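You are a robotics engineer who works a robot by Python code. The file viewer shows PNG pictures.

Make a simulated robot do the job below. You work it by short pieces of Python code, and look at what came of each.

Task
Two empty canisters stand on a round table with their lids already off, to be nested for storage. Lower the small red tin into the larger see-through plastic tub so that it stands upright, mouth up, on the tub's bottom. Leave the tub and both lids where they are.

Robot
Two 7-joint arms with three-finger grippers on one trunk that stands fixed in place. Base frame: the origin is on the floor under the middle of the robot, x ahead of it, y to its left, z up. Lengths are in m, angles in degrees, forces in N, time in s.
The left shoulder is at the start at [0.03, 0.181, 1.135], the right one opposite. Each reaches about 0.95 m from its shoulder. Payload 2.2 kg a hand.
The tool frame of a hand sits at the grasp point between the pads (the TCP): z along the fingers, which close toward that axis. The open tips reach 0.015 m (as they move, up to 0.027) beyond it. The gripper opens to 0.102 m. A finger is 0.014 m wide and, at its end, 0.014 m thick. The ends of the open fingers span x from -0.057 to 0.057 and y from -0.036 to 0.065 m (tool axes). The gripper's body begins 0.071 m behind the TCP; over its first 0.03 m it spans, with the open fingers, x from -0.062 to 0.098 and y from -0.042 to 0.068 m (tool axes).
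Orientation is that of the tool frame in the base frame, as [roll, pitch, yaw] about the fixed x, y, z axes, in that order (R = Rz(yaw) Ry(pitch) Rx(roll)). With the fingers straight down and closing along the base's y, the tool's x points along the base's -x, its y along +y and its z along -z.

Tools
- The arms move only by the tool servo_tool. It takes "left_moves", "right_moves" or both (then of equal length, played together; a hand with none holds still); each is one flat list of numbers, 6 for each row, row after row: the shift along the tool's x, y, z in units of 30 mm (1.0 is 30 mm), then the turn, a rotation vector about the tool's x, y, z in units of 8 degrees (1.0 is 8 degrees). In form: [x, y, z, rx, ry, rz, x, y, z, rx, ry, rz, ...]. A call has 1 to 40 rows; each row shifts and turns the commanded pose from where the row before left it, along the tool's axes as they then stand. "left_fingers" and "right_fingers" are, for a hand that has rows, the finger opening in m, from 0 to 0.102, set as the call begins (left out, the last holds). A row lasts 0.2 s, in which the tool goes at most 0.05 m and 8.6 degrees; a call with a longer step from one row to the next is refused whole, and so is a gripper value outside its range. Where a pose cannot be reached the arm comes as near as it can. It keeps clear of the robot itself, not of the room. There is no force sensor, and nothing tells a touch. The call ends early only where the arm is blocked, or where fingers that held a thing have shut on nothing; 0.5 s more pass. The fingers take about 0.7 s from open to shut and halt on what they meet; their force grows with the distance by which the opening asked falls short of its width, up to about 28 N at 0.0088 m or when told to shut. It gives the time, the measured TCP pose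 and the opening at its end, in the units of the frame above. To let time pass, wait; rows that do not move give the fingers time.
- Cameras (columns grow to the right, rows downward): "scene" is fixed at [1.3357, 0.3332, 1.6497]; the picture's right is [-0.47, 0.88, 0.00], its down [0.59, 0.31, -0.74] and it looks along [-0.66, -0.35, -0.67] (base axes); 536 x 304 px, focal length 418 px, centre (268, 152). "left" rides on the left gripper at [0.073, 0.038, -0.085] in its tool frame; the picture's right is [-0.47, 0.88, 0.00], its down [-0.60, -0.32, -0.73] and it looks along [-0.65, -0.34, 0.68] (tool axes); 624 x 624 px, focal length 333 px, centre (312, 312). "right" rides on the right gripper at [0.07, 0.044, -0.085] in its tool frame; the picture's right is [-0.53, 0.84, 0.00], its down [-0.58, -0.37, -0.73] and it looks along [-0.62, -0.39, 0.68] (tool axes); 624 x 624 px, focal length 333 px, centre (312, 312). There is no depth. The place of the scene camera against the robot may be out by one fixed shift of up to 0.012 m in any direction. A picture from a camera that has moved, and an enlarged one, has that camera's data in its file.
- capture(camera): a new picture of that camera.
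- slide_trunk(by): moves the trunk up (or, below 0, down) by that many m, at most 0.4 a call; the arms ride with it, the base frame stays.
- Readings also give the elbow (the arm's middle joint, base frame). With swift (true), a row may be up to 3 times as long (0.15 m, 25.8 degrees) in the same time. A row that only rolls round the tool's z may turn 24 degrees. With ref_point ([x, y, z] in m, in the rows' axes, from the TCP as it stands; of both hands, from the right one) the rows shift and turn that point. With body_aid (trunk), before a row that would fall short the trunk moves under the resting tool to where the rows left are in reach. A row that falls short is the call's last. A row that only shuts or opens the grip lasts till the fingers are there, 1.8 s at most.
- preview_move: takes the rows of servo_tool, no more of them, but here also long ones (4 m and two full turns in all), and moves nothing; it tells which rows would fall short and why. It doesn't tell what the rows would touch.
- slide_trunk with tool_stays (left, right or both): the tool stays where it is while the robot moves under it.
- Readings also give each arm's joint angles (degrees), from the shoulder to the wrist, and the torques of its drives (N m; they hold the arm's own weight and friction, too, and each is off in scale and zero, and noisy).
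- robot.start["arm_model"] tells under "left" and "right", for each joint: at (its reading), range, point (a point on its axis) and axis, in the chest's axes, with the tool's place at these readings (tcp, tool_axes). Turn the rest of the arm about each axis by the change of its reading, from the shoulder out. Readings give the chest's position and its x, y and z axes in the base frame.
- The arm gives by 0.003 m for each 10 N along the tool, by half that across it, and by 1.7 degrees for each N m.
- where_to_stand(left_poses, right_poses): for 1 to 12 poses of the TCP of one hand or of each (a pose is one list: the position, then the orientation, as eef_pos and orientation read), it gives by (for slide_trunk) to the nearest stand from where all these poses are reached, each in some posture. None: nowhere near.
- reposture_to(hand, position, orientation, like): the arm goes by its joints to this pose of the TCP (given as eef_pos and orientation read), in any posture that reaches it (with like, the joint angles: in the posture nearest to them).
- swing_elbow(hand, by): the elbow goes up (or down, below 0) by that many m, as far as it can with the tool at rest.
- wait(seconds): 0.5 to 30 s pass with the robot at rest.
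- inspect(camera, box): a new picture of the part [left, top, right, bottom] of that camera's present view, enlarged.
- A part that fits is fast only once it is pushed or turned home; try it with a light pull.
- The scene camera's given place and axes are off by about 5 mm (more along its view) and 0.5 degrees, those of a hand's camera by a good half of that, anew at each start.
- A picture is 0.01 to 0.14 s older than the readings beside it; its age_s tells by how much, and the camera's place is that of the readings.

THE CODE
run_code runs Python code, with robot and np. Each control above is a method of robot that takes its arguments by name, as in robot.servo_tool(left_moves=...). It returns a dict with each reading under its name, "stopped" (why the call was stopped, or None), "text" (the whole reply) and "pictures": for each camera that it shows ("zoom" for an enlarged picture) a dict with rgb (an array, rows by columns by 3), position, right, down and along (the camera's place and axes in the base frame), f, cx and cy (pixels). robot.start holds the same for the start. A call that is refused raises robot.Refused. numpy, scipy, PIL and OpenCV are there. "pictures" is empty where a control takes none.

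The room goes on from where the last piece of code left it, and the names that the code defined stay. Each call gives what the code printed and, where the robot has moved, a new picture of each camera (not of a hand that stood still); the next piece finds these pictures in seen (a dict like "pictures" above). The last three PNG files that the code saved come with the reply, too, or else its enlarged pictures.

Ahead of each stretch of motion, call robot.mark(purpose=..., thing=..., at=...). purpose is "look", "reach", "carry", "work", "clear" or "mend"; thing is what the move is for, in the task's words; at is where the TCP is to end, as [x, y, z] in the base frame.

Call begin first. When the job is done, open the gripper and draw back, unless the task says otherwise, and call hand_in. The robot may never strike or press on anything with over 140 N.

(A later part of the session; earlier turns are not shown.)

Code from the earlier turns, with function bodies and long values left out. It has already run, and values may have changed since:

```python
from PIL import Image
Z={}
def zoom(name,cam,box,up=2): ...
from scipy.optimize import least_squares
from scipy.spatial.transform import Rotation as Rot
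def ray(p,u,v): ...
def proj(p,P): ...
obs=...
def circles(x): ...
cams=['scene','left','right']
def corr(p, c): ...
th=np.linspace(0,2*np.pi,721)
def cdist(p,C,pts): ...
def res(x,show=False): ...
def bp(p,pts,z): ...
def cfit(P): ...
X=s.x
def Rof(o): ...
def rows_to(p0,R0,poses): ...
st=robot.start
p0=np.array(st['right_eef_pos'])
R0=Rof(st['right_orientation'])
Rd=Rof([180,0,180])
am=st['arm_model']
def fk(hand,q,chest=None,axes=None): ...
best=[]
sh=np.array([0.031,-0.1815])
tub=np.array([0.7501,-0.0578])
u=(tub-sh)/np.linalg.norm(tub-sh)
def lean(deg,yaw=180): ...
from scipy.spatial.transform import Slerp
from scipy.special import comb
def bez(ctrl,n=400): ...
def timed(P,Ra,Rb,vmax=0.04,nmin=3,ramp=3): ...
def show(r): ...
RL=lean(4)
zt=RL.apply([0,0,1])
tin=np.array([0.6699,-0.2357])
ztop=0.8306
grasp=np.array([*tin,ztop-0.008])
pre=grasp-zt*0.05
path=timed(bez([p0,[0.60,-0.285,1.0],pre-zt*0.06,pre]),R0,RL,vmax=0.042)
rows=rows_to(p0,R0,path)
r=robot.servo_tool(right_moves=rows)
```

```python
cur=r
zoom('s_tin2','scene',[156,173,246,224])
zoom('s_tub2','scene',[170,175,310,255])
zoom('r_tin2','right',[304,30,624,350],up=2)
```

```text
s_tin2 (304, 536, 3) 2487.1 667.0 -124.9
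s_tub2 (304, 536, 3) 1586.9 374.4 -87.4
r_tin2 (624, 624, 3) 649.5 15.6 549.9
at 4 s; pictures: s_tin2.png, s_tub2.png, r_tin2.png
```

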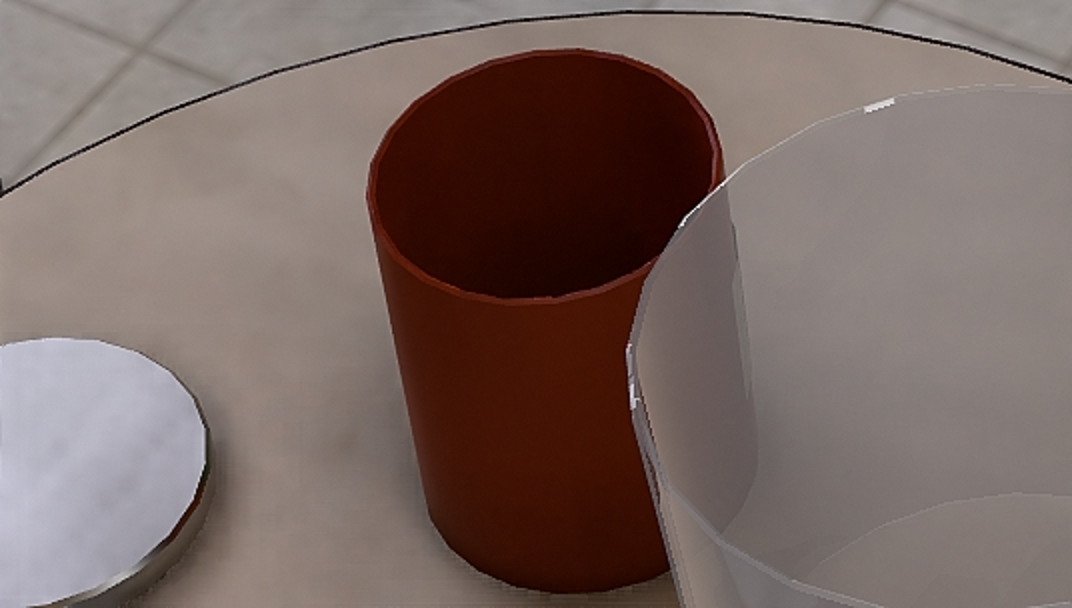

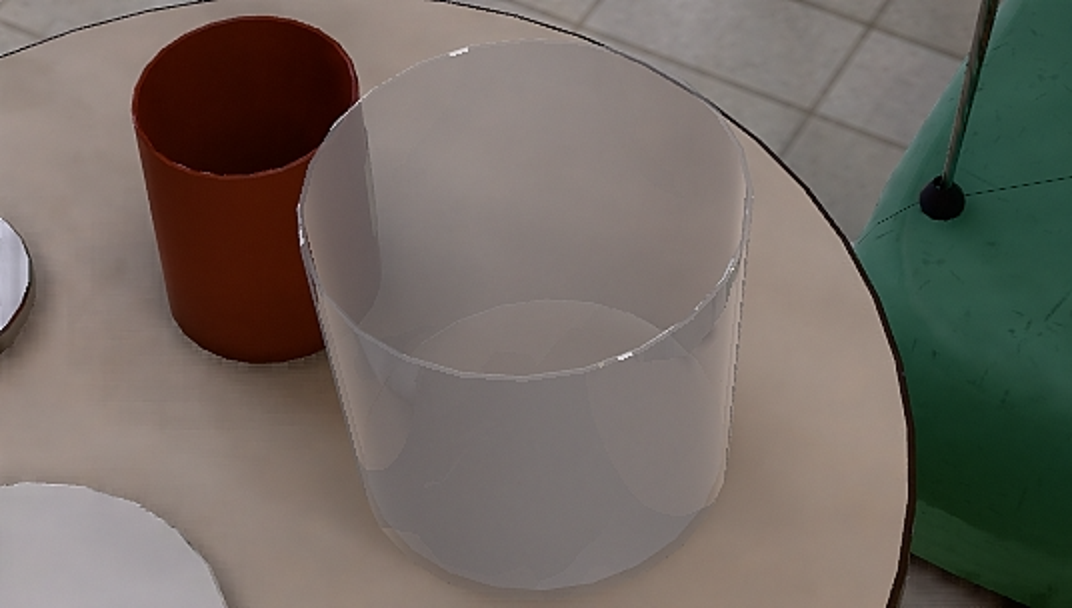

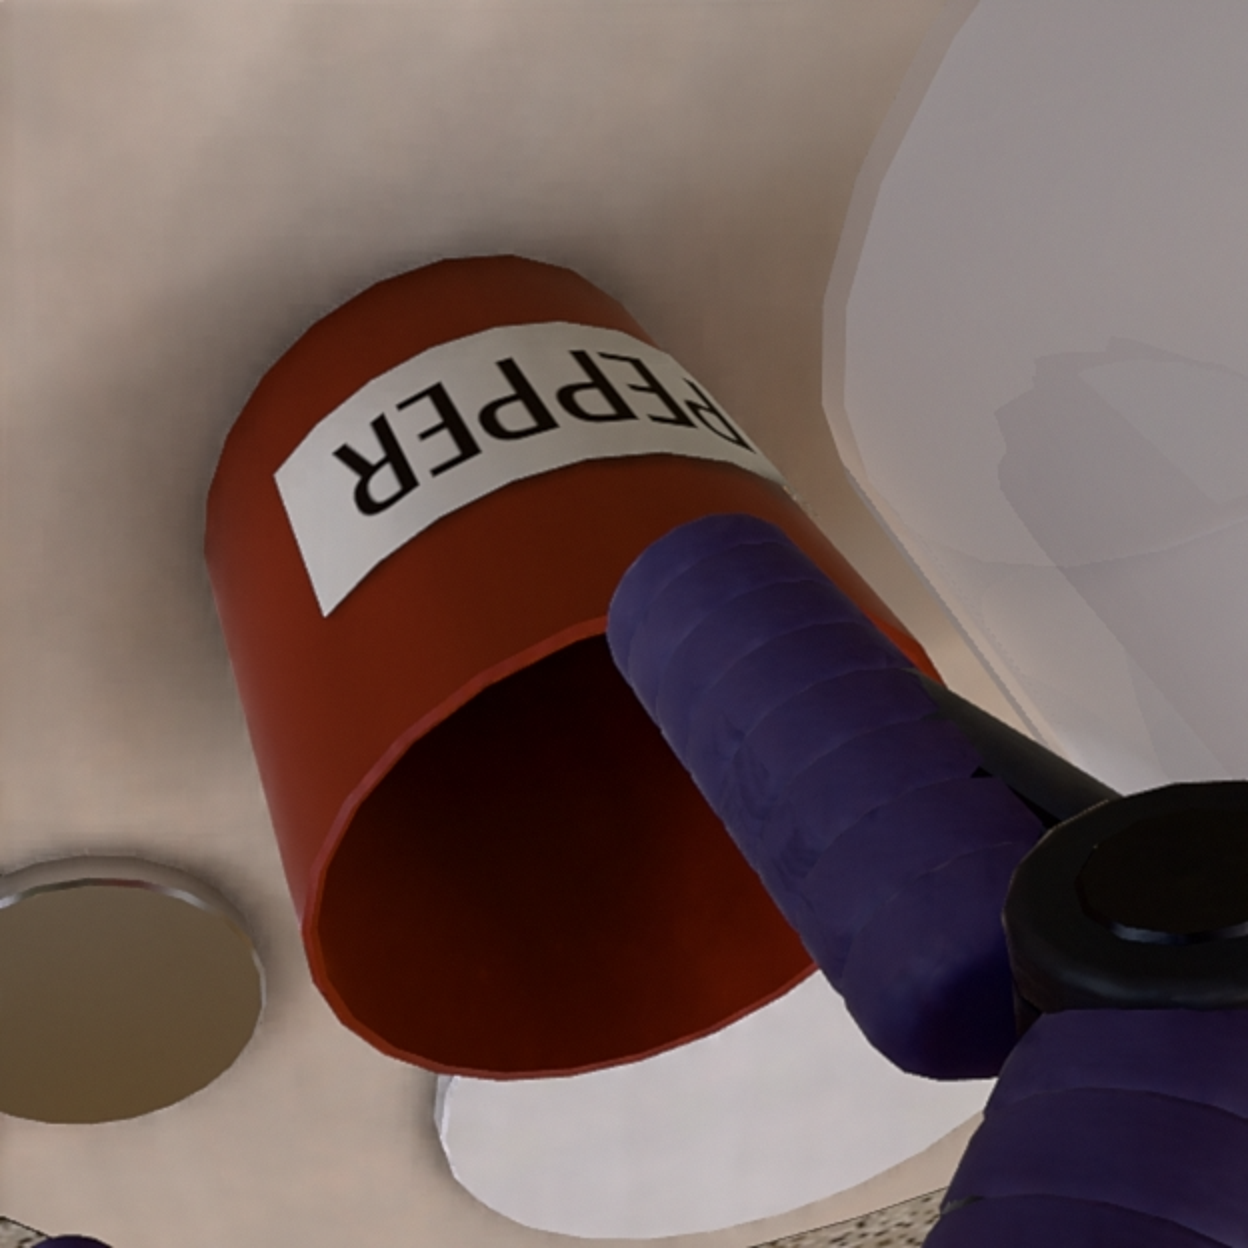

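```python
Z['r_full2']=seen['right']
obs2=[o for o in obs]+[
('s_tin2','scene',2,'tin2_top',[(366,195),(373,160),(405,110),(455,73),(510,53),(570,48),(630,57),(680,83),(712,120),(723,160),(620,284),(560,302),(500,303),(440,287),(395,257),(372,222)]),
('s_tin2','scene',2,'tin2_bot',[(430,517),(450,548),(500,580),(560,593),(620,589),(665,573),(735,515),(755,478)]),
('r_tin2','right',2,'tin2_top',[(600,617),(560,632),(480,675),(400,738),(342,810),(310,875),(302,935),(313,985),(342,1025),(390,1057),(445,1075),(510,1080),(600,1072),(710,1036),(810,976)]),
('r_tin2','right',2,'tin2_bot',[(205,545),(208,495),(225,437),(260,379),(315,322),(380,281),(445,259),(512,254),(572,269),(620,303)]),
('r_tin2','right',2,'tub_bot',[(978,3),(930,80),(882,180),(847,305),(845,405),(868,480),(925,540),(1000,563),(1080,565),(1160,550),(1240,520)]),
('r_tin2','right',2,'tub_obot',[(940,5),(895,85),(855,175),(824,305),(823,400)]),
('r_full2','right',1,'table',[(194,5),(184,60),(179,120),(184,175),(199,228),(225,278),(260,317),(295,339),(350,356),(400,361),(450,358),(500,346)]),
]
names=['tz','tx','ty','tr','cx','cy','cr','ch','ux','uy','ur','uh','urb','c2x','c2y','uro','ufz']
NP=len(names)
def circles(x):
    d=dict(zip(names,x))
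    return {'table':(d['tx'],d['ty'],d['tz'],d['tr']),'tin_top':(d['cx'],d['cy'],d['tz']+d['ch'],d['cr']),'tin_bot':(d['cx'],d['cy'],d['tz'],d['cr']),
            'tin2_top':(d['c2x'],d['c2y'],d['tz']+d['ch'],d['cr']),'tin2_bot':(d['c2x'],d['c2y'],d['tz'],d['cr']),
            'tub_top':(d['ux'],d['uy'],d['tz']+d['uh'],d['ur']),'tub_bot':(d['ux'],d['uy'],d['tz']+d['ufz'],d['urb']),'tub_obot':(d['ux'],d['uy'],d['tz'],d['uro'])}
def res(x,show=False):
    C=circles(x[:NP]); r=[]
    for n,cam,up,c,pts in obs2:
        k=NP+6*cams.index(cam); p=corr(Z[n],x[k:k+6])
        e=cdist(p,C[c],np.array(pts)/up)
        if show: print(n,c,np.round(np.sqrt((e**2).mean()),2))
        r+=list(e/1.0)
    for i,cam in enumerate(cams):
        c=x[NP+6*i:NP+6+6*i]
        r+=list(c[:3]/(0.009 if cam=='scene' else 0.003))+list(c[3:]/np.radians(0.5 if cam=='scene' else 0.3))
    return np.array(r)
s=least_squares(res,np.r_[X[:13],0.725,-0.195,0.068,0.001,X[13:]],x_scale=0.01,jac='3-point')
cov=np.linalg.inv(s.jac.T@s.jac)
for n,v,e in zip(names,s.x,np.sqrt(np.diag(cov))): print(n,round(v,4),round(e,4))
print(np.round(s.x[NP:].reshape(3,6),4)); res(s.x,True); X2=s.x
```

```text
tz 0.7308 0.0023
tx 0.7996 0.0022
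ty -0.1472 0.0021
tr 0.2323 0.0004
cx 0.6701 0.0021
cy -0.2365 0.0022
cr 0.0398 0.0001
ch 0.0994 0.0002
ux 0.7496 0.0021
uy -0.0569 0.0021
ur 0.0747 0.0002
uh 0.13 0.0004
urb 0.0644 0.0002
c2x 0.7294 0.0021
c2y -0.186 0.0021
uro 0.0665 0.0003
ufz 0.0037 0.0004
[[ 0.0032  0.005   0.0062  0.011  -0.0002  0.007 ]
 [ 0.0007  0.0005 -0.0023 -0.0001  0.006  -0.0032]
 [-0.0014  0.0001  0.001  -0.0064  0.0002  0.0041]]
s_tin tin_top 0.6
s_tin tin_bot 0.43
r_tin tin_top 0.54
r_tin tin_bot 0.53
s_tub tub_top 0.36
s_tub tub_bot 1.52
l_tub tub_top 0.67
l_tub tub_bot 0.88
l_tab table 0.89
r_tab table 0.87
s_tab table 1.09
s_tin table 0.43
s_tub table 0.54
s_tin2 tin2_top 0.39
s_tin2 tin2_bot 0.32
r_tin2 tin2_top 0.58
r_tin2 tin2_bot 0.57
r_tin2 tub_bot 0.78
r_tin2 tub_obot 0.68
r_full2 table 0.97
at 4 s; pictures: none, as the robot has not moved
```

```python
print(fk('right',cur['right_joint angles'],cur['chest position'],cur['chest axes'])[0])
tin=np.array([0.7294,-0.186]); tub=np.array([0.7496,-0.0569]); ztop=0.8302
RG=lean(4,230); zt=RG.apply([0,0,1])
for a in (90,210,330):
    v=RG.apply([np.cos(np.radians(a)),np.sin(np.radians(a)),0]); print(a,np.degrees(np.arctan2(v[1],v[0])))
grasp=np.array([*tin,ztop-0.008]); pre=grasp+np.array([0,0,0.04])
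pc=np.array(cur['right_eef_pos']); Rc=Rof(cur['right_orientation'])
path=timed(bez([pc,[0.72,-0.193,0.878],pre]),Rc,RG,vmax=0.0125,ramp=2)
for q,S in path:
    f=[q+S.apply([0.058*np.cos(np.radians(a)),0.058*np.sin(np.radians(a)),0.015]) for a in (90,210,330)]
    print(np.round(q,3),'to tub',round(min(np.linalg.norm(k[:2]-tub) for k in f)-0.075-0.007,3),'tip z',round(min(k[2] for k in f),3))
rows=rows_to(pc,Rc,path); print(np.round(np.array(rows).reshape(-1,6),2))
print(robot.preview_move(right_moves=rows_to(pc,Rc,path+[(grasp,RG),([*tin,0.975],RG),([*tub,0.975],RG),([*tub,0.9],RG),([*tub,0.824],RG)]))['text'])
robot.mark(purpose='reach',thing='small red tin',at=[float(v) for v in grasp])
cur=robot.servo_tool(right_moves=rows); show(cur); print(pre,RG.as_euler('xyz',degrees=True))
```

```text
[ 0.66427092 -0.23559307  0.87901824]
90 139.93110647629285
210 20.024472868268855
330 -99.95557925330525
[ 0.67  -0.234  0.876] to tub 0.061 tip z 0.857
[ 0.677 -0.228  0.876] to tub 0.056 tip z 0.857
[ 0.686 -0.221  0.876] to tub 0.05 tip z 0.858
[ 0.695 -0.213  0.875] to tub 0.045 tip z 0.857
[ 0.704 -0.206  0.874] to tub 0.04 tip z 0.857
[ 0.712 -0.2    0.873] to tub 0.036 tip z 0.855
[ 0.721 -0.193  0.87 ] to tub 0.032 tip z 0.852
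[ 0.727 -0.188  0.865] to tub 0.03 tip z 0.848
[ 0.729 -0.186  0.862] to tub 0.029 tip z 0.845
[[-0.1   0.08  0.   -0.   -0.   -0.3 ]
 [-0.25  0.19  0.01 -0.   -0.   -0.72]
 [-0.32  0.19  0.02 -0.   -0.   -0.85]
 [-0.34  0.15  0.04 -0.   -0.   -0.85]
 [-0.35  0.11  0.05 -0.   -0.   -0.85]
 [-0.36  0.07  0.08 -0.   -0.   -0.85]
 [-0.35  0.03  0.12 -0.   -0.   -0.85]
 [-0.27 -0.01  0.17 -0.   -0.   -0.72]
 [-0.08 -0.01  0.1  -0.   -0.   -0.3 ]]
every row is in reach
stopped None
time_s 5.8
right_eef_pos [0.73, -0.186, 0.8628]
right_orientation [-177.4, 3.3, -129.6]
right_gripper_width 0.0997
right_joint angles [1.7, 65.3, 5.8, 48.6, -22.8, 57.3, -40.9]
right_joint torques [-9.06, -26.88, -16.07, -8.22, 0.05, -0.37, -0.2]
right_elbow [0.3882, -0.2271, 1.2279]
chest position [0.0049, 0.0008, 1.1335]
[ 0.7294 -0.186   0.8622] [-177.41361708    3.05236856 -129.93107868]
at 6 s; pictures: scene, right
```

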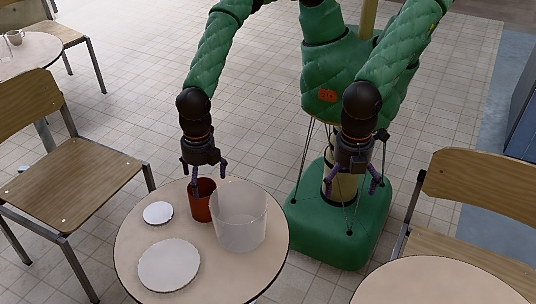

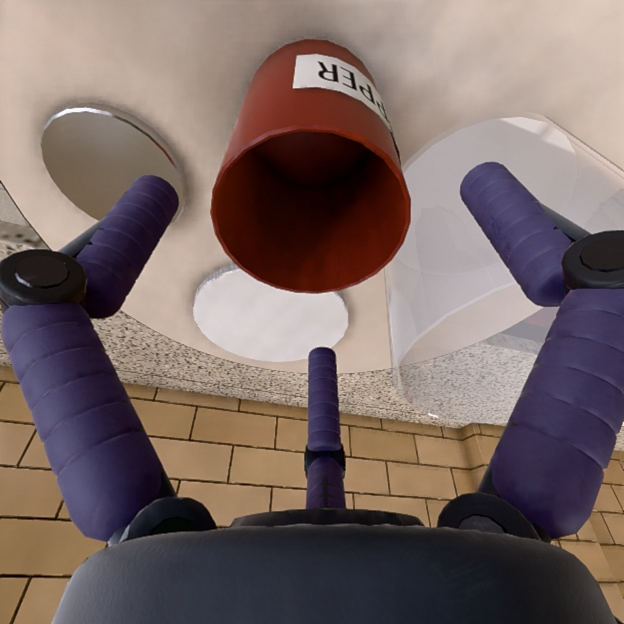

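```python
from PIL import ImageDraw
def overlay(name,p,cam,C,Xv,up=2):
    k=NP+6*cams.index(cam); q=corr(p,Xv[k:k+6])
    im=Image.fromarray(p['rgb']); im=im.resize((im.width*up,im.height*up),Image.BICUBIC); d=ImageDraw.Draw(im)
    for c in C:
        t=th[::10]; P=np.stack([c[0]+c[3]*np.cos(t),c[1]+c[3]*np.sin(t),c[2]+0*t],1)
        for a,b in proj(q,P)*up: d.ellipse([a-1.5,b-1.5,a+1.5,b+1.5],fill=(0,255,0))
    im.save(name+'.png')
Z['r_full3']=seen['right']
C=circles(X2[:NP])
overlay('ov3',seen['right'],'right',[C[k] for k in ('tin2_top','tin2_bot','tub_top','tub_bot','table')],X2)
zoom('s_g3','scene',[130,130,290,221])
```

```text
s_g3 (304, 536, 3) 1395.1 461.8 73.5
at 6 s; pictures: ov3.png, s_g3.png
```

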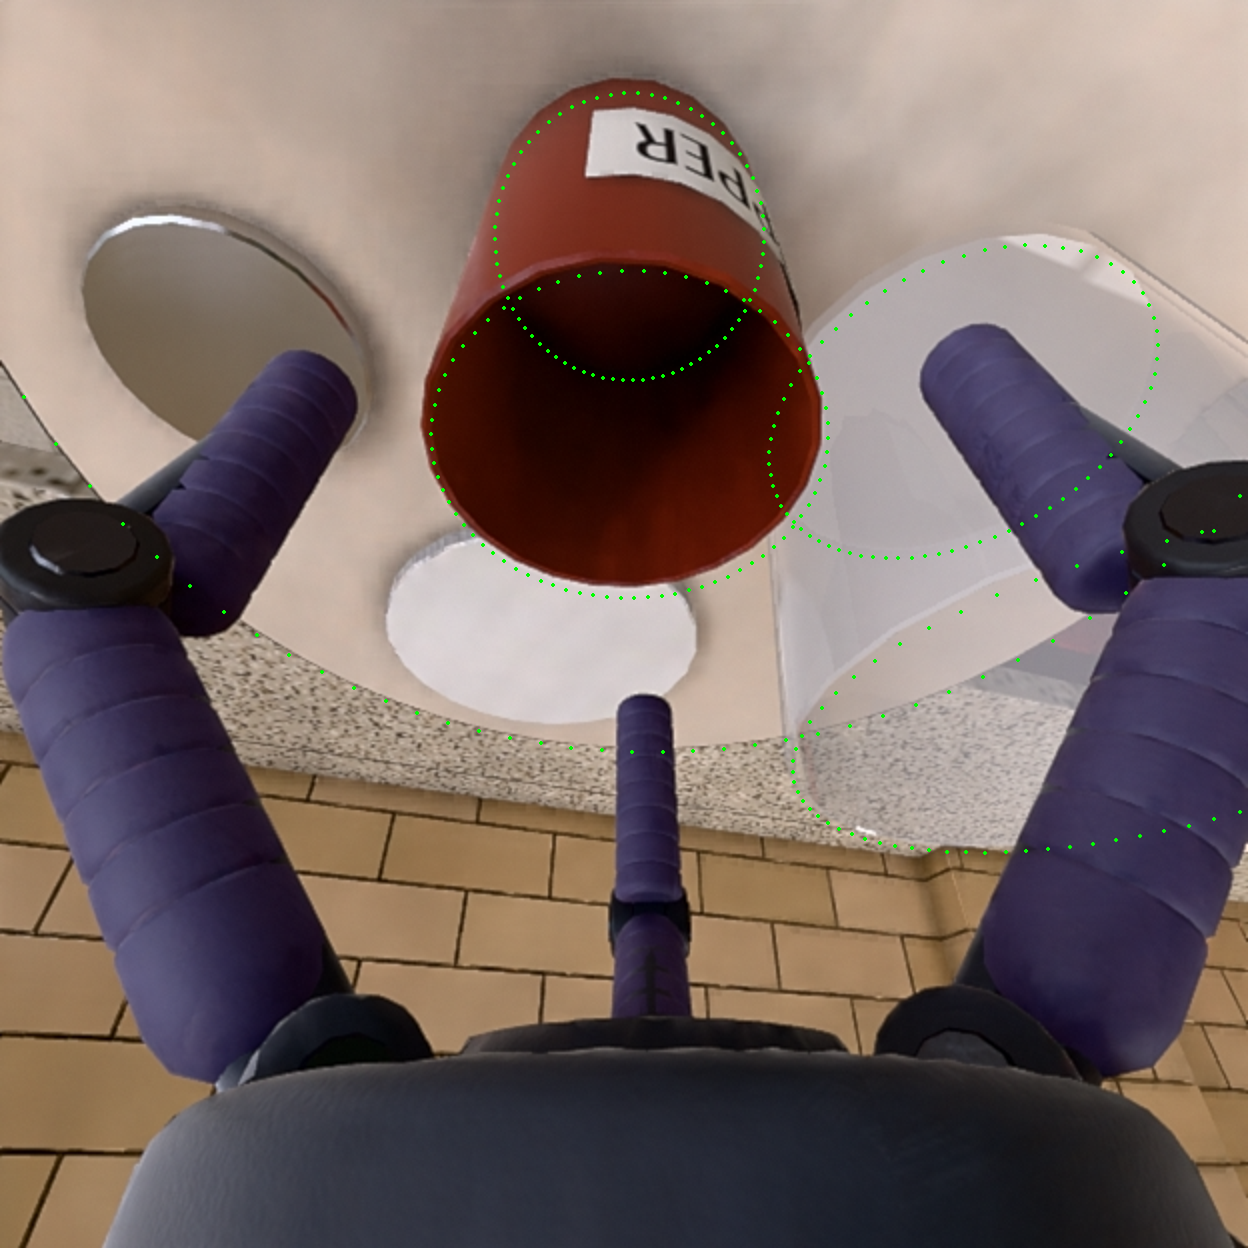

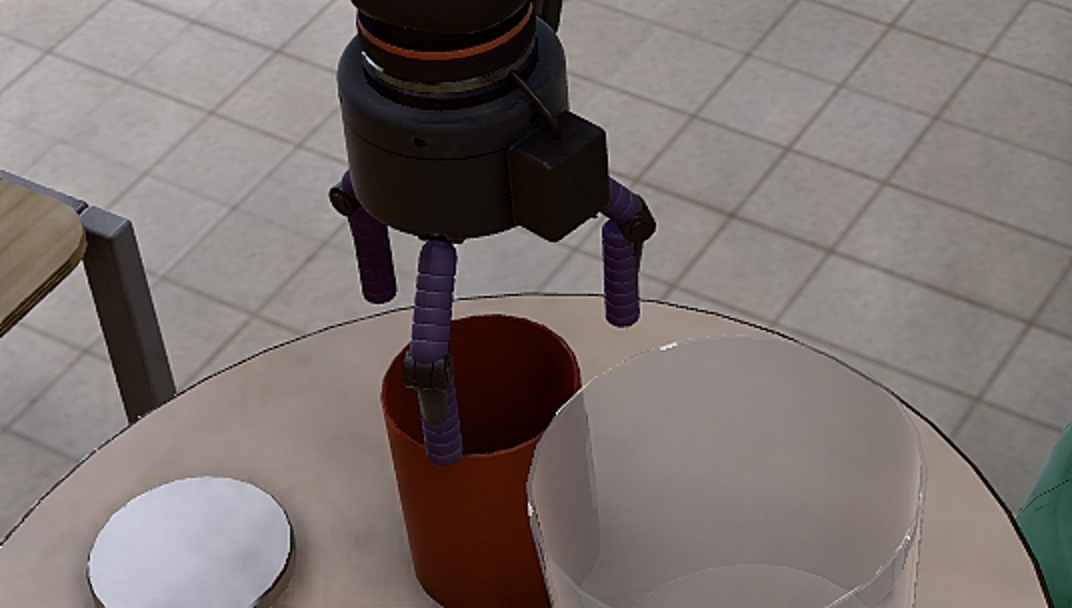

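```python
import cv2
def refine_edge(p,pts,up,chan):
    return pts
obs2+= [
('r_full3','right',2,'tin2_top',[(421,420),(428,370),(455,322),(495,287),(545,261),(605,251),(660,253),(715,268),(763,300),(800,345),(820,400),(819,445),(800,492),(765,535),(715,568),(665,583),(615,586),(560,577),(505,553),(460,515),(432,468)]),
('r_full3','right',2,'tin2_bot',[(505,160),(525,125),(555,97),(595,81),(635,78),(675,88),(705,107),(732,138)]),
('r_full3','right',2,'tub_top',[(797,725),(830,678),(890,633),(960,594),(1030,565),(792,760),(810,798),(865,830),(915,843)]),
('r_full3','right',2,'tub_bot',[(812,345),(850,302),(900,266),(950,245),(1000,236)]),
('r_full3','right',2,'table',[(2,362),(45,430),(95,490),(260,633),(350,683),(450,721),(550,742),(610,747),(690,746),(770,738)]),
]
poseid={'r_tin':0,'r_tab':0,'r_tin2':1,'r_full2':1,'r_full3':2}
def res(x,show=False):
    C=circles(x[:NP]); r=[]
    for n,cam,up,c,pts in obs2:
        k=NP+6*cams.index(cam); cc=x[k:k+6].copy()
        if n in poseid: j=NP+18+6*poseid[n]; cc+=x[j:j+6]
        p=corr(Z[n],cc)
        e=cdist(p,C[c],np.array(pts)/up)
        if show: print(n,c,np.round(np.sqrt((e**2).mean()),2))
        r+=list(e/1.0)
    for i,cam in enumerate(cams):
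        c=x[NP+6*i:NP+6+6*i]
        r+=list(c[:3]/(0.009 if cam=='scene' else 0.003))+list(c[3:]/np.radians(0.5 if cam=='scene' else 0.3))
    for c in x[NP+18:].reshape(-1,6): r+=list(c[:3]/0.0006)+list(c[3:]/np.radians(0.15))
    return np.array(r)
s=least_squares(res,np.r_[X2,np.zeros(18)],x_scale=0.01,jac='3-point')
cov=np.linalg.inv(s.jac.T@s.jac)
for n,v,e in zip(names,s.x,np.sqrt(np.diag(cov))): print(n,round(v,4),round(e,4))
print(np.round(s.x[NP:].reshape(-1,6),4)); res(s.x,True); X3=s.x
# cross-check: fingertips in the scene camera and in the hand camera
pc=np.array(cur['right_eef_pos']); Rc=Rof(cur['right_orientation'])
tips=np.array([pc+Rc.apply([0.057*np.cos(np.radians(a)),0.057*np.sin(np.radians(a)),0.012]) for a in (90,210,330)])
print(proj(corr(Z['s_g3'],X3[NP:NP+6]),tips)*2)
print(proj(corr(Z['r_full3'],X3[NP+12:NP+18]),tips)*2, proj(Z['r_full3'],tips)*2)
```

```text
tz 0.7298 0.0024
tx 0.801 0.0013
ty -0.1506 0.0012
tr 0.2325 0.0008
cx 0.6713 0.0011
cy -0.2397 0.0011
cr 0.0398 0.0002
ch 0.0997 0.0003
ux 0.7509 0.0011
uy -0.06 0.001
ur 0.0747 0.0003
uh 0.1302 0.0005
urb 0.0645 0.0003
c2x 0.7305 0.0011
c2y -0.1892 0.0011
uro 0.0665 0.0003
ufz 0.004 0.0004
[[-0.0002  0.0048  0.0065  0.0104 -0.      0.008 ]
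 [-0.0013  0.0018  0.0001  0.      0.0057 -0.0027]
 [-0.003   0.0019  0.0028 -0.0058 -0.0023  0.0045]
 [-0.0001  0.0001 -0.0001 -0.      0.0007 -0.0011]
 [-0.0001 -0.0006  0.0004 -0.0006 -0.0003  0.0007]
 [ 0.0001  0.0006 -0.0002 -0.0009 -0.001   0.0015]]
s_tin tin_top 0.55
s_tin tin_bot 0.48
r_tin tin_top 0.51
r_tin tin_bot 0.52
s_tub tub_top 0.39
s_tub tub_bot 1.47
l_tub tub_top 0.68
l_tub tub_bot 0.82
l_tab table 0.89
r_tab table 0.85
s_tab table 1.08
s_tin table 0.4
s_tub table 0.55
s_tin2 tin2_top 0.38
s_tin2 tin2_bot 0.33
r_tin2 tin2_top 0.57
r_tin2 tin2_bot 0.63
r_tin2 tub_bot 0.95
r_tin2 tub_obot 0.44
r_full2 table 0.98
r_full3 tin2_top 0.43
r_full3 tin2_bot 0.53
r_full3 tub_top 0.99
r_full3 tub_bot 1.0
r_full3 table 0.4
[[619.16933412 314.61589481]
 [443.884992   448.6079486 ]
 [380.24330581 292.05650497]]
[[957.03510744 380.64025904]
 [644.63923598 715.24149941]
 [317.33600401 407.92834651]] [[927.60519813 405.22147897]
 [630.62484482 725.0966061 ]
 [306.69890235 427.85309174]]
at 6 s; pictures: none, as the robot has not moved
```

```python
tin=np.array([0.7305,-0.1892]); tub=np.array([0.7509,-0.060]); ztop=0.8295
grasp=np.array([*tin,ztop-0.008])
path=timed(bez([pc,[*tin,0.85],grasp]),Rc,RG,vmax=0.014,ramp=2)
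robot.mark(purpose='reach',thing='small red tin',at=[float(v) for v in grasp])
cur=robot.servo_tool(right_moves=rows_to(pc,Rc,path)); show(cur)
pre_close=cur['pictures'].get('right')
if cur['stopped'] is None:
    cur=robot.servo_tool(right_moves=[0]*6,right_fingers=0.073); show(cur)
```

```text
stopped None
time_s 7.2
right_eef_pos [0.7307, -0.1883, 0.8216]
right_orientation [-177.4, 3.3, -129.6]
right_gripper_width 0.0997
right_joint angles [3.2, 69.3, 6.1, 46.1, -23.2, 55.2, -41.4]
right_joint torques [-8.42, -27.02, -15.89, -8.34, 0.09, -0.35, -0.09]
right_elbow [0.3946, -0.2254, 1.2016]
chest position [0.005, 0.0008, 1.1335]
stopped None
time_s 8.2
right_eef_pos [0.7312, -0.1877, 0.8212]
right_orientation [-177.5, 3.2, -130.1]
right_gripper_width 0.0764
right_joint angles [3.1, 69.5, 6.1, 45.8, -23.3, 55.3, -40.9]
right_joint torques [-8.43, -27.29, -16.01, -8.01, 0.2, -0.25, -0.23]
right_elbow [0.3958, -0.2268, 1.1998]
chest position [0.0049, 0.0009, 1.1335]
at 8 s; pictures: scene, right
```

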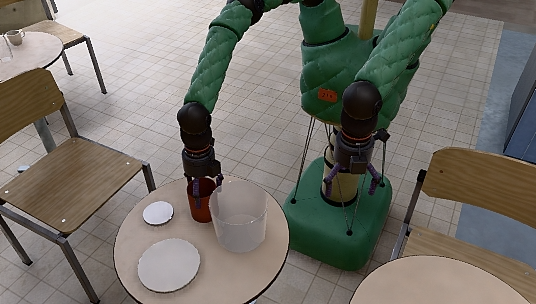

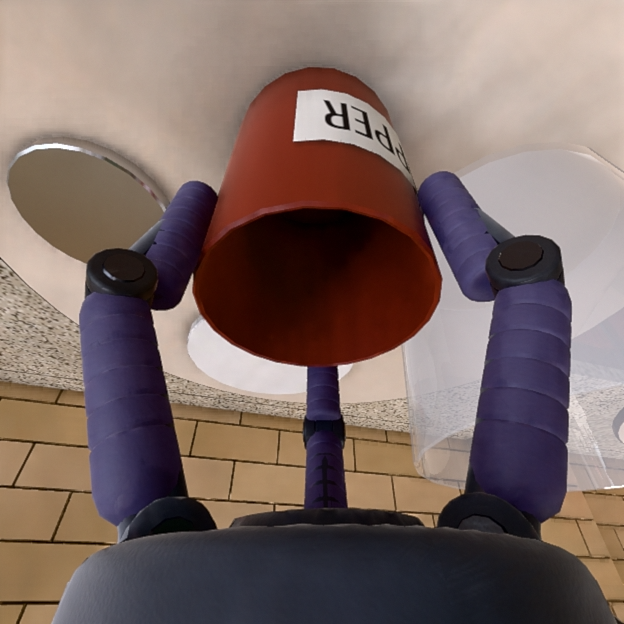

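```python
C=circles(X3[:NP])
Z['r_full4']=robot.capture(camera='right')['pictures']['right']
overlay('ov4',Z['r_full4'],'right',[C[k] for k in ('tin2_top','tin2_bot','tub_top','tub_bot','table')],X3)
z=robot.inspect(camera='scene',box=[150,168,256,228])['pictures']['zoom']; Z['s_g4']=z
overlay('ov4s',z,'scene',[C[k] for k in ('tin2_top','tin2_bot','tub_top','tub_bot','table')],X3)
```

```text
at 8 s; pictures: ov4.png, ov4s.png
```

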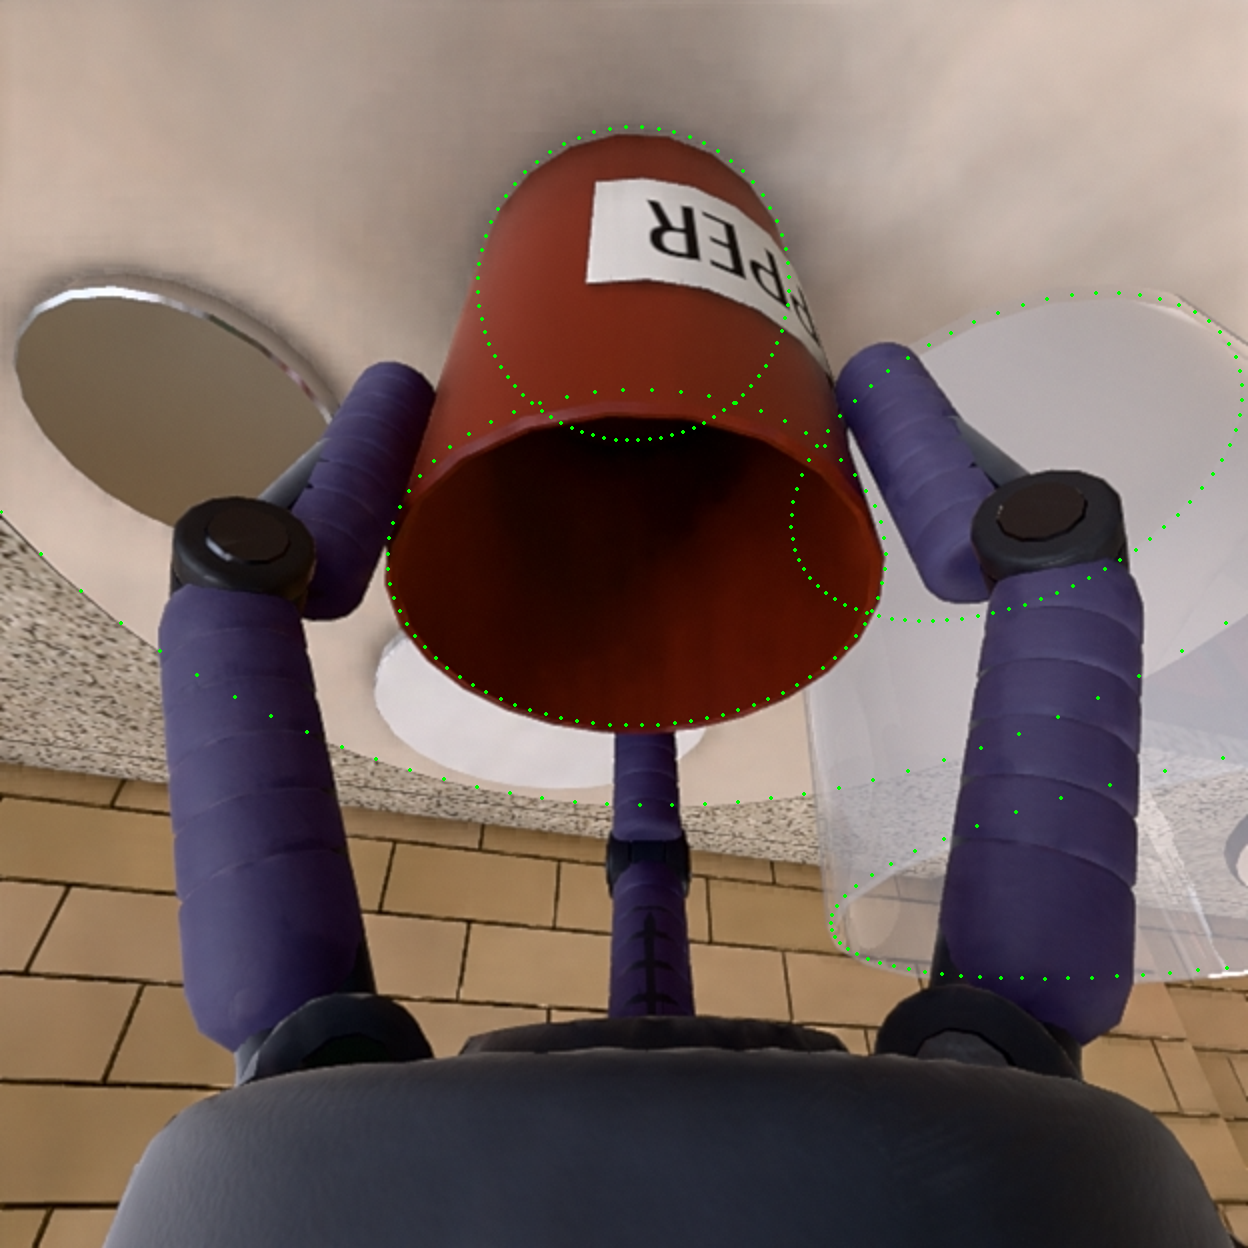

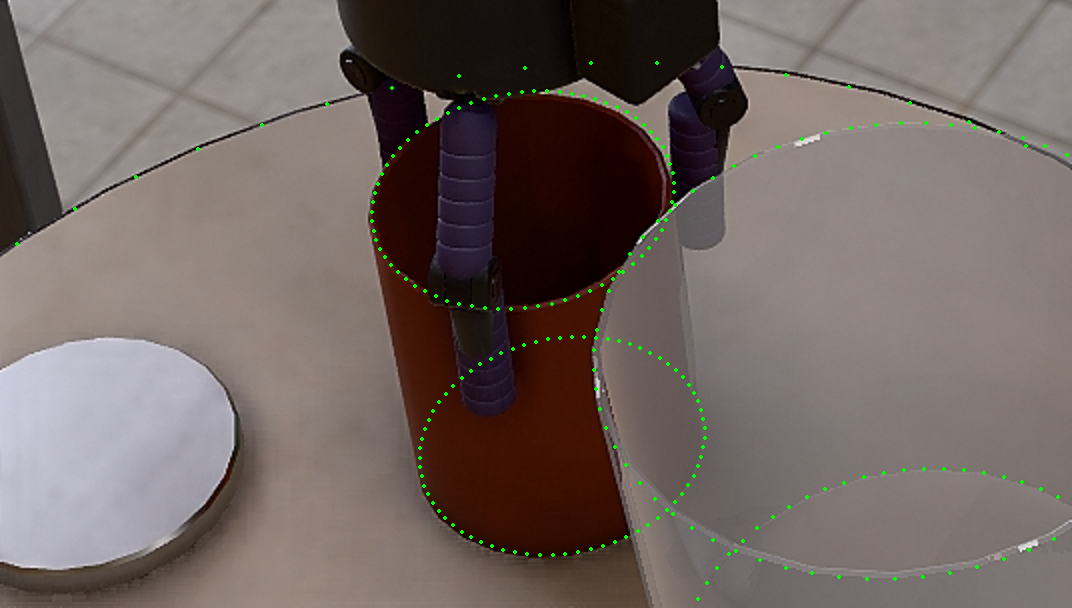

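```python
pc=np.array(cur['right_eef_pos']); Rc=Rof(cur['right_orientation']); p_grasp=pc.copy(); R_grasp=Rc
a=np.array([pc[0],pc[1]-0.001,0.945]); over=np.array([*tub,0.968])
P=np.vstack([bez([pc,a],200),bez([a,[a[0],a[1],0.995],[tub[0]-0.004,tub[1]-0.025,0.99],over])[1:]])
path=timed(P,Rc,RG,vmax=0.028,ramp=3)
for q,S in path: print(np.round(q,3),'gap',round(np.linalg.norm(q[:2]-tub)-0.1145,3),'bottom over rim',round(q[2]-0.0915-0.860,3))
rows=rows_to(pc,Rc,path); t=robot.preview_move(right_moves=rows)['text']; print(t)
if t.startswith('every'):
    robot.mark(purpose='carry',thing='small red tin',at=[float(tub[0]),float(tub[1]),0.825])
    cur=robot.servo_tool(right_moves=rows); show(cur)
```

```text
[ 0.731 -0.188  0.828] gap 0.015 bottom over rim -0.123
[ 0.731 -0.188  0.844] gap 0.015 bottom over rim -0.108
[ 0.731 -0.188  0.868] gap 0.015 bottom over rim -0.083
[ 0.731 -0.188  0.894] gap 0.015 bottom over rim -0.057
[ 0.731 -0.188  0.92 ] gap 0.016 bottom over rim -0.031
[ 0.731 -0.189  0.946] gap 0.016 bottom over rim -0.005
[ 0.733 -0.178  0.969] gap 0.004 bottom over rim 0.017
[ 0.736 -0.155  0.98 ] gap -0.019 bottom over rim 0.029
[ 0.74  -0.129  0.984] gap -0.045 bottom over rim 0.032
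[ 0.744 -0.103  0.983] gap -0.071 bottom over rim 0.031
[ 0.748 -0.08   0.978] gap -0.094 bottom over rim 0.026
[ 0.75  -0.066  0.972] gap -0.109 bottom over rim 0.02
[ 0.751 -0.06   0.968] gap -0.114 bottom over rim 0.016
every row is in reach
stopped None
time_s 11.5
right_eef_pos [0.7492, -0.0599, 0.9674]
right_orientation [-177.5, 3.1, -129.6]
right_gripper_width 0.0764
right_joint angles [-10.8, 72.8, -1.2, 34.4, -20.4, 74.5, -34.7]
right_joint torques [-10.04, -30.8, -19.23, -9.94, 0.22, -0.31, -0.19]
right_elbow [0.393, -0.1434, 1.234]
chest position [0.0061, 0.0009, 1.1338]
at 11 s; pictures: scene, right
```

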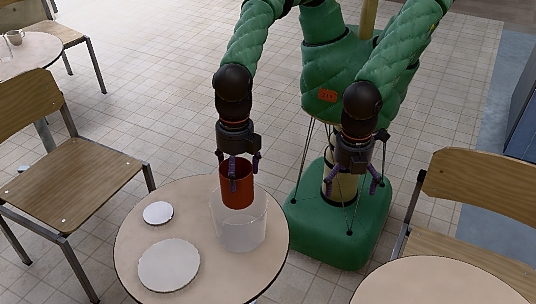

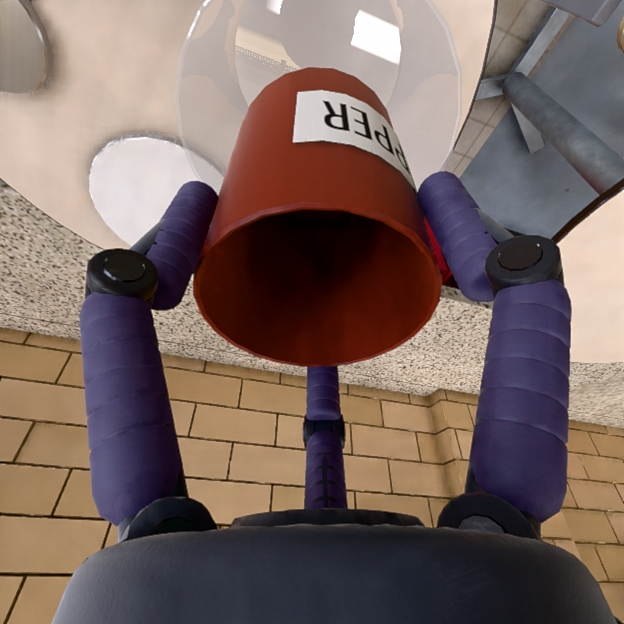

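```python
pc=np.array(cur['right_eef_pos']); Rc=Rof(cur['right_orientation'])
Z['r_full5']=robot.capture(camera='right')['pictures']['right']
held=[(pc[0],pc[1],pc[2]+0.008,0.0398),(pc[0],pc[1],pc[2]+0.008-0.0997,0.0398)]
overlay('ov5',Z['r_full5'],'right',[C[k] for k in ('tub_top','tub_bot','table')]+held,X3)
z=robot.inspect(camera='scene',box=[140,145,336,256])['pictures']['zoom']; Z['s_g5']=z
overlay('ov5s',z,'scene',[C[k] for k in ('tub_top','tub_bot','table')]+held,X3)
zoom('s_tin5','scene',[185,152,291,212])
```

```text
s_tin5 (304, 536, 3) 2111.7 419.7 0.3
at 11 s; pictures: ov5.png, ov5s.png, s_tin5.png
```

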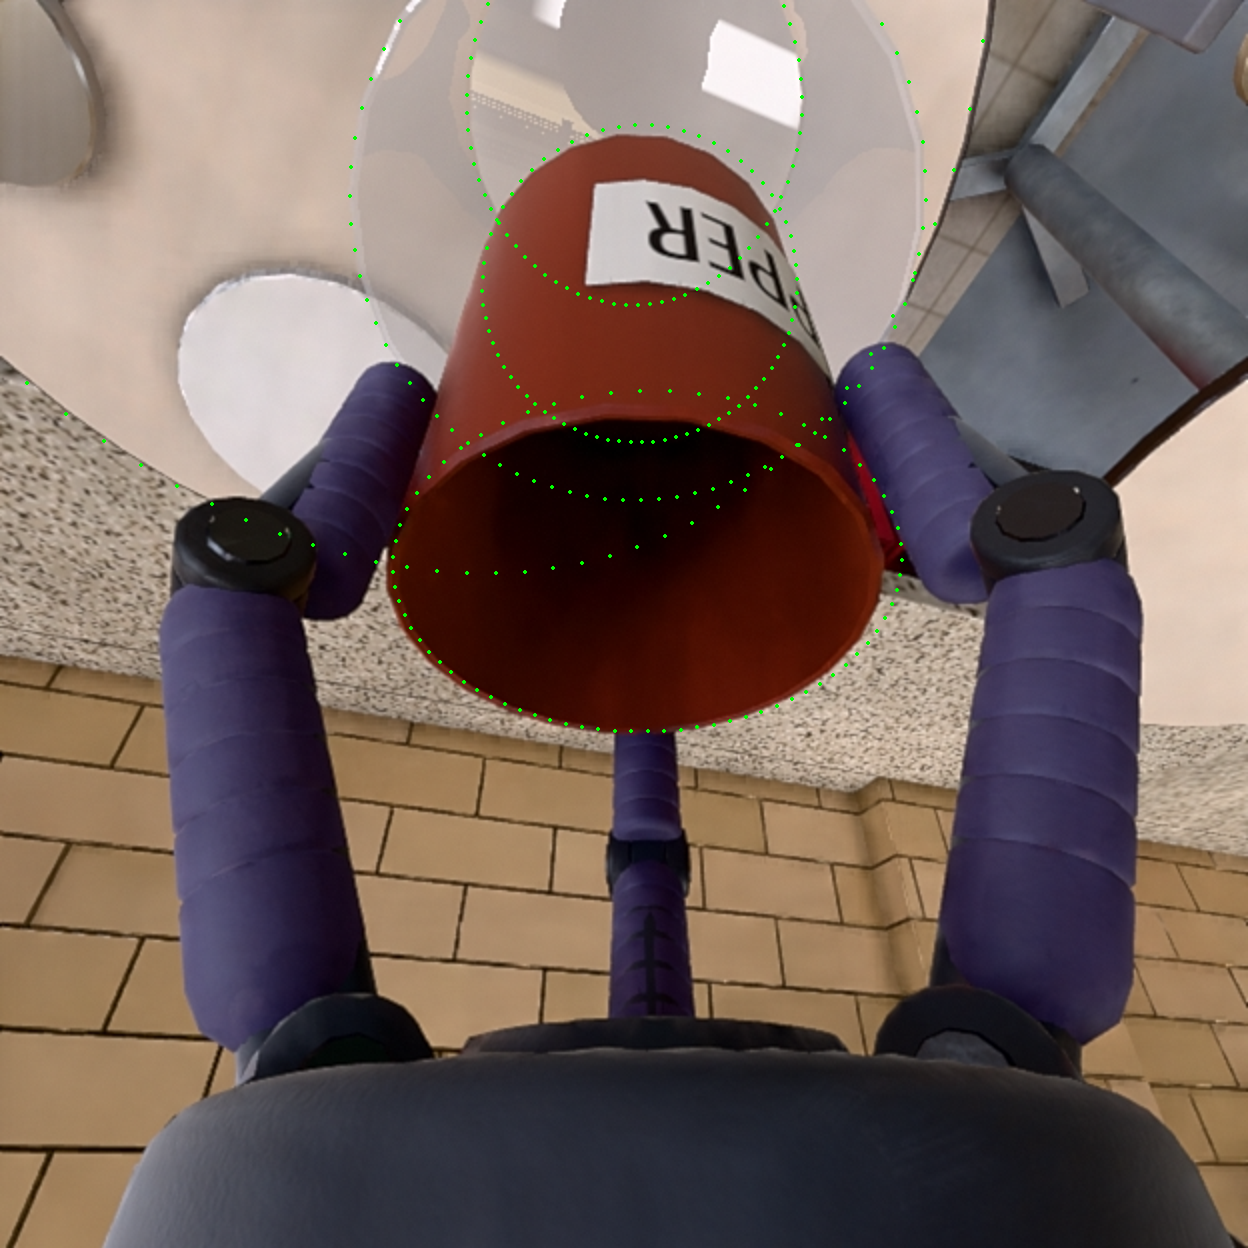

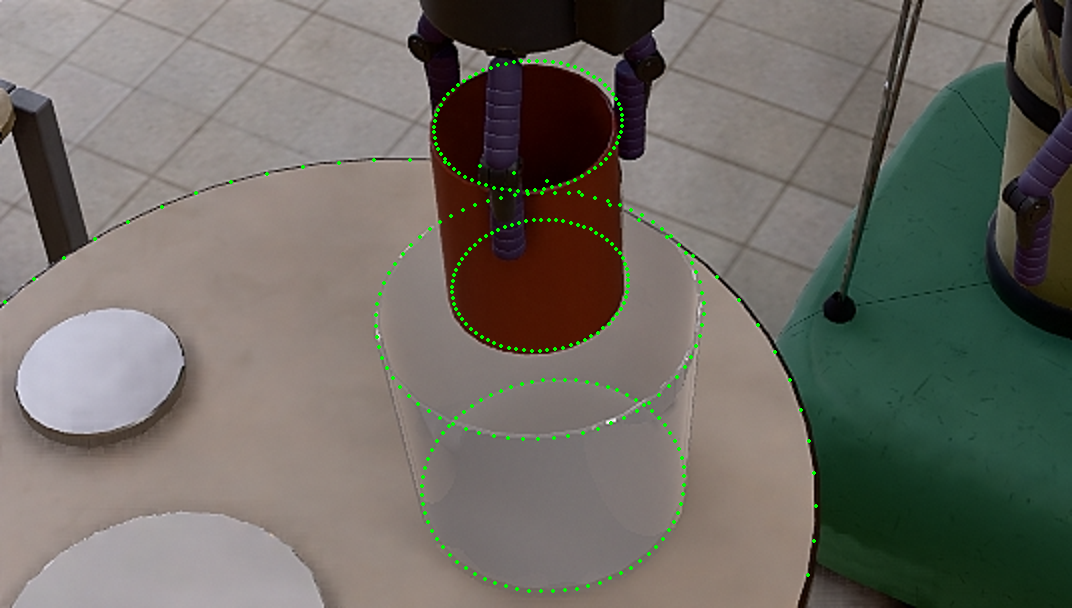

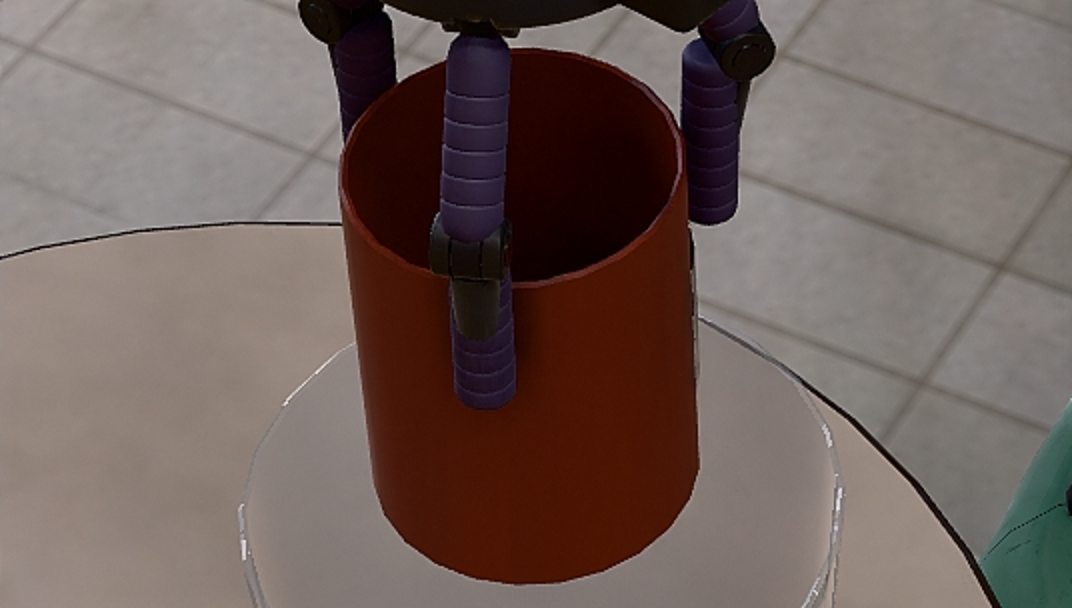

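```python
place=np.array([tub[0]+0.0007,tub[1],0.8238])
fr=np.cumsum([0.006,0.014,0.02,0.021,0.021,0.019,0.016,0.012,0.008,0.005,0.002]); fr/=fr[-1]
path=[(np.r_[pc[:2]+(place[:2]-pc[:2])*min(1,2*f),pc[2]+(place[2]-pc[2])*f],Slerp([0,1],Rot.concatenate([Rc,RG]))(min(1,f))) for f in fr]
rows=rows_to(pc,Rc,path); t=robot.preview_move(right_moves=rows)['text']; print(t)
if t.startswith('every'):
    robot.mark(purpose='carry',thing='small red tin',at=[float(v) for v in place])
    cur=robot.servo_tool(right_moves=rows); show(cur)
    pc=np.array(cur['right_eef_pos']); Rc=Rof(cur['right_orientation'])
    Z['r_full6']=robot.capture(camera='right')['pictures']['right']
    held=[(pc[0],pc[1],0.7335+0.0997,0.0398),(pc[0],pc[1],0.7335,0.0398)]
    overlay('ov6',Z['r_full6'],'right',[C[k] for k in ('tub_top','tub_bot','table')]+held,X3)
    z=robot.inspect(camera='scene',box=[170,175,310,255])['pictures']['zoom']; Z['s_g6']=z
    overlay('ov6s',z,'scene',[C[k] for k in ('tub_top','tub_bot','table')]+held,X3)
```

```text
every row is in reach
stopped None
time_s 13.9
right_eef_pos [0.7526, -0.0607, 0.8252]
right_orientation [-177.3, 2.9, -130.0]
right_gripper_width 0.0764
right_joint angles [-6.9, 85.3, 0.2, 28.3, -21.9, 65.9, -34.8]
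right_joint torques [-8.74, -28.95, -17.57, -9.12, 0.06, -0.51, -0.17]
right_elbow [0.403, -0.1361, 1.1419]
chest position [0.0058, 0.001, 1.1339]
at 14 s; pictures: scene, right, ov6.png, ov6s.png
```

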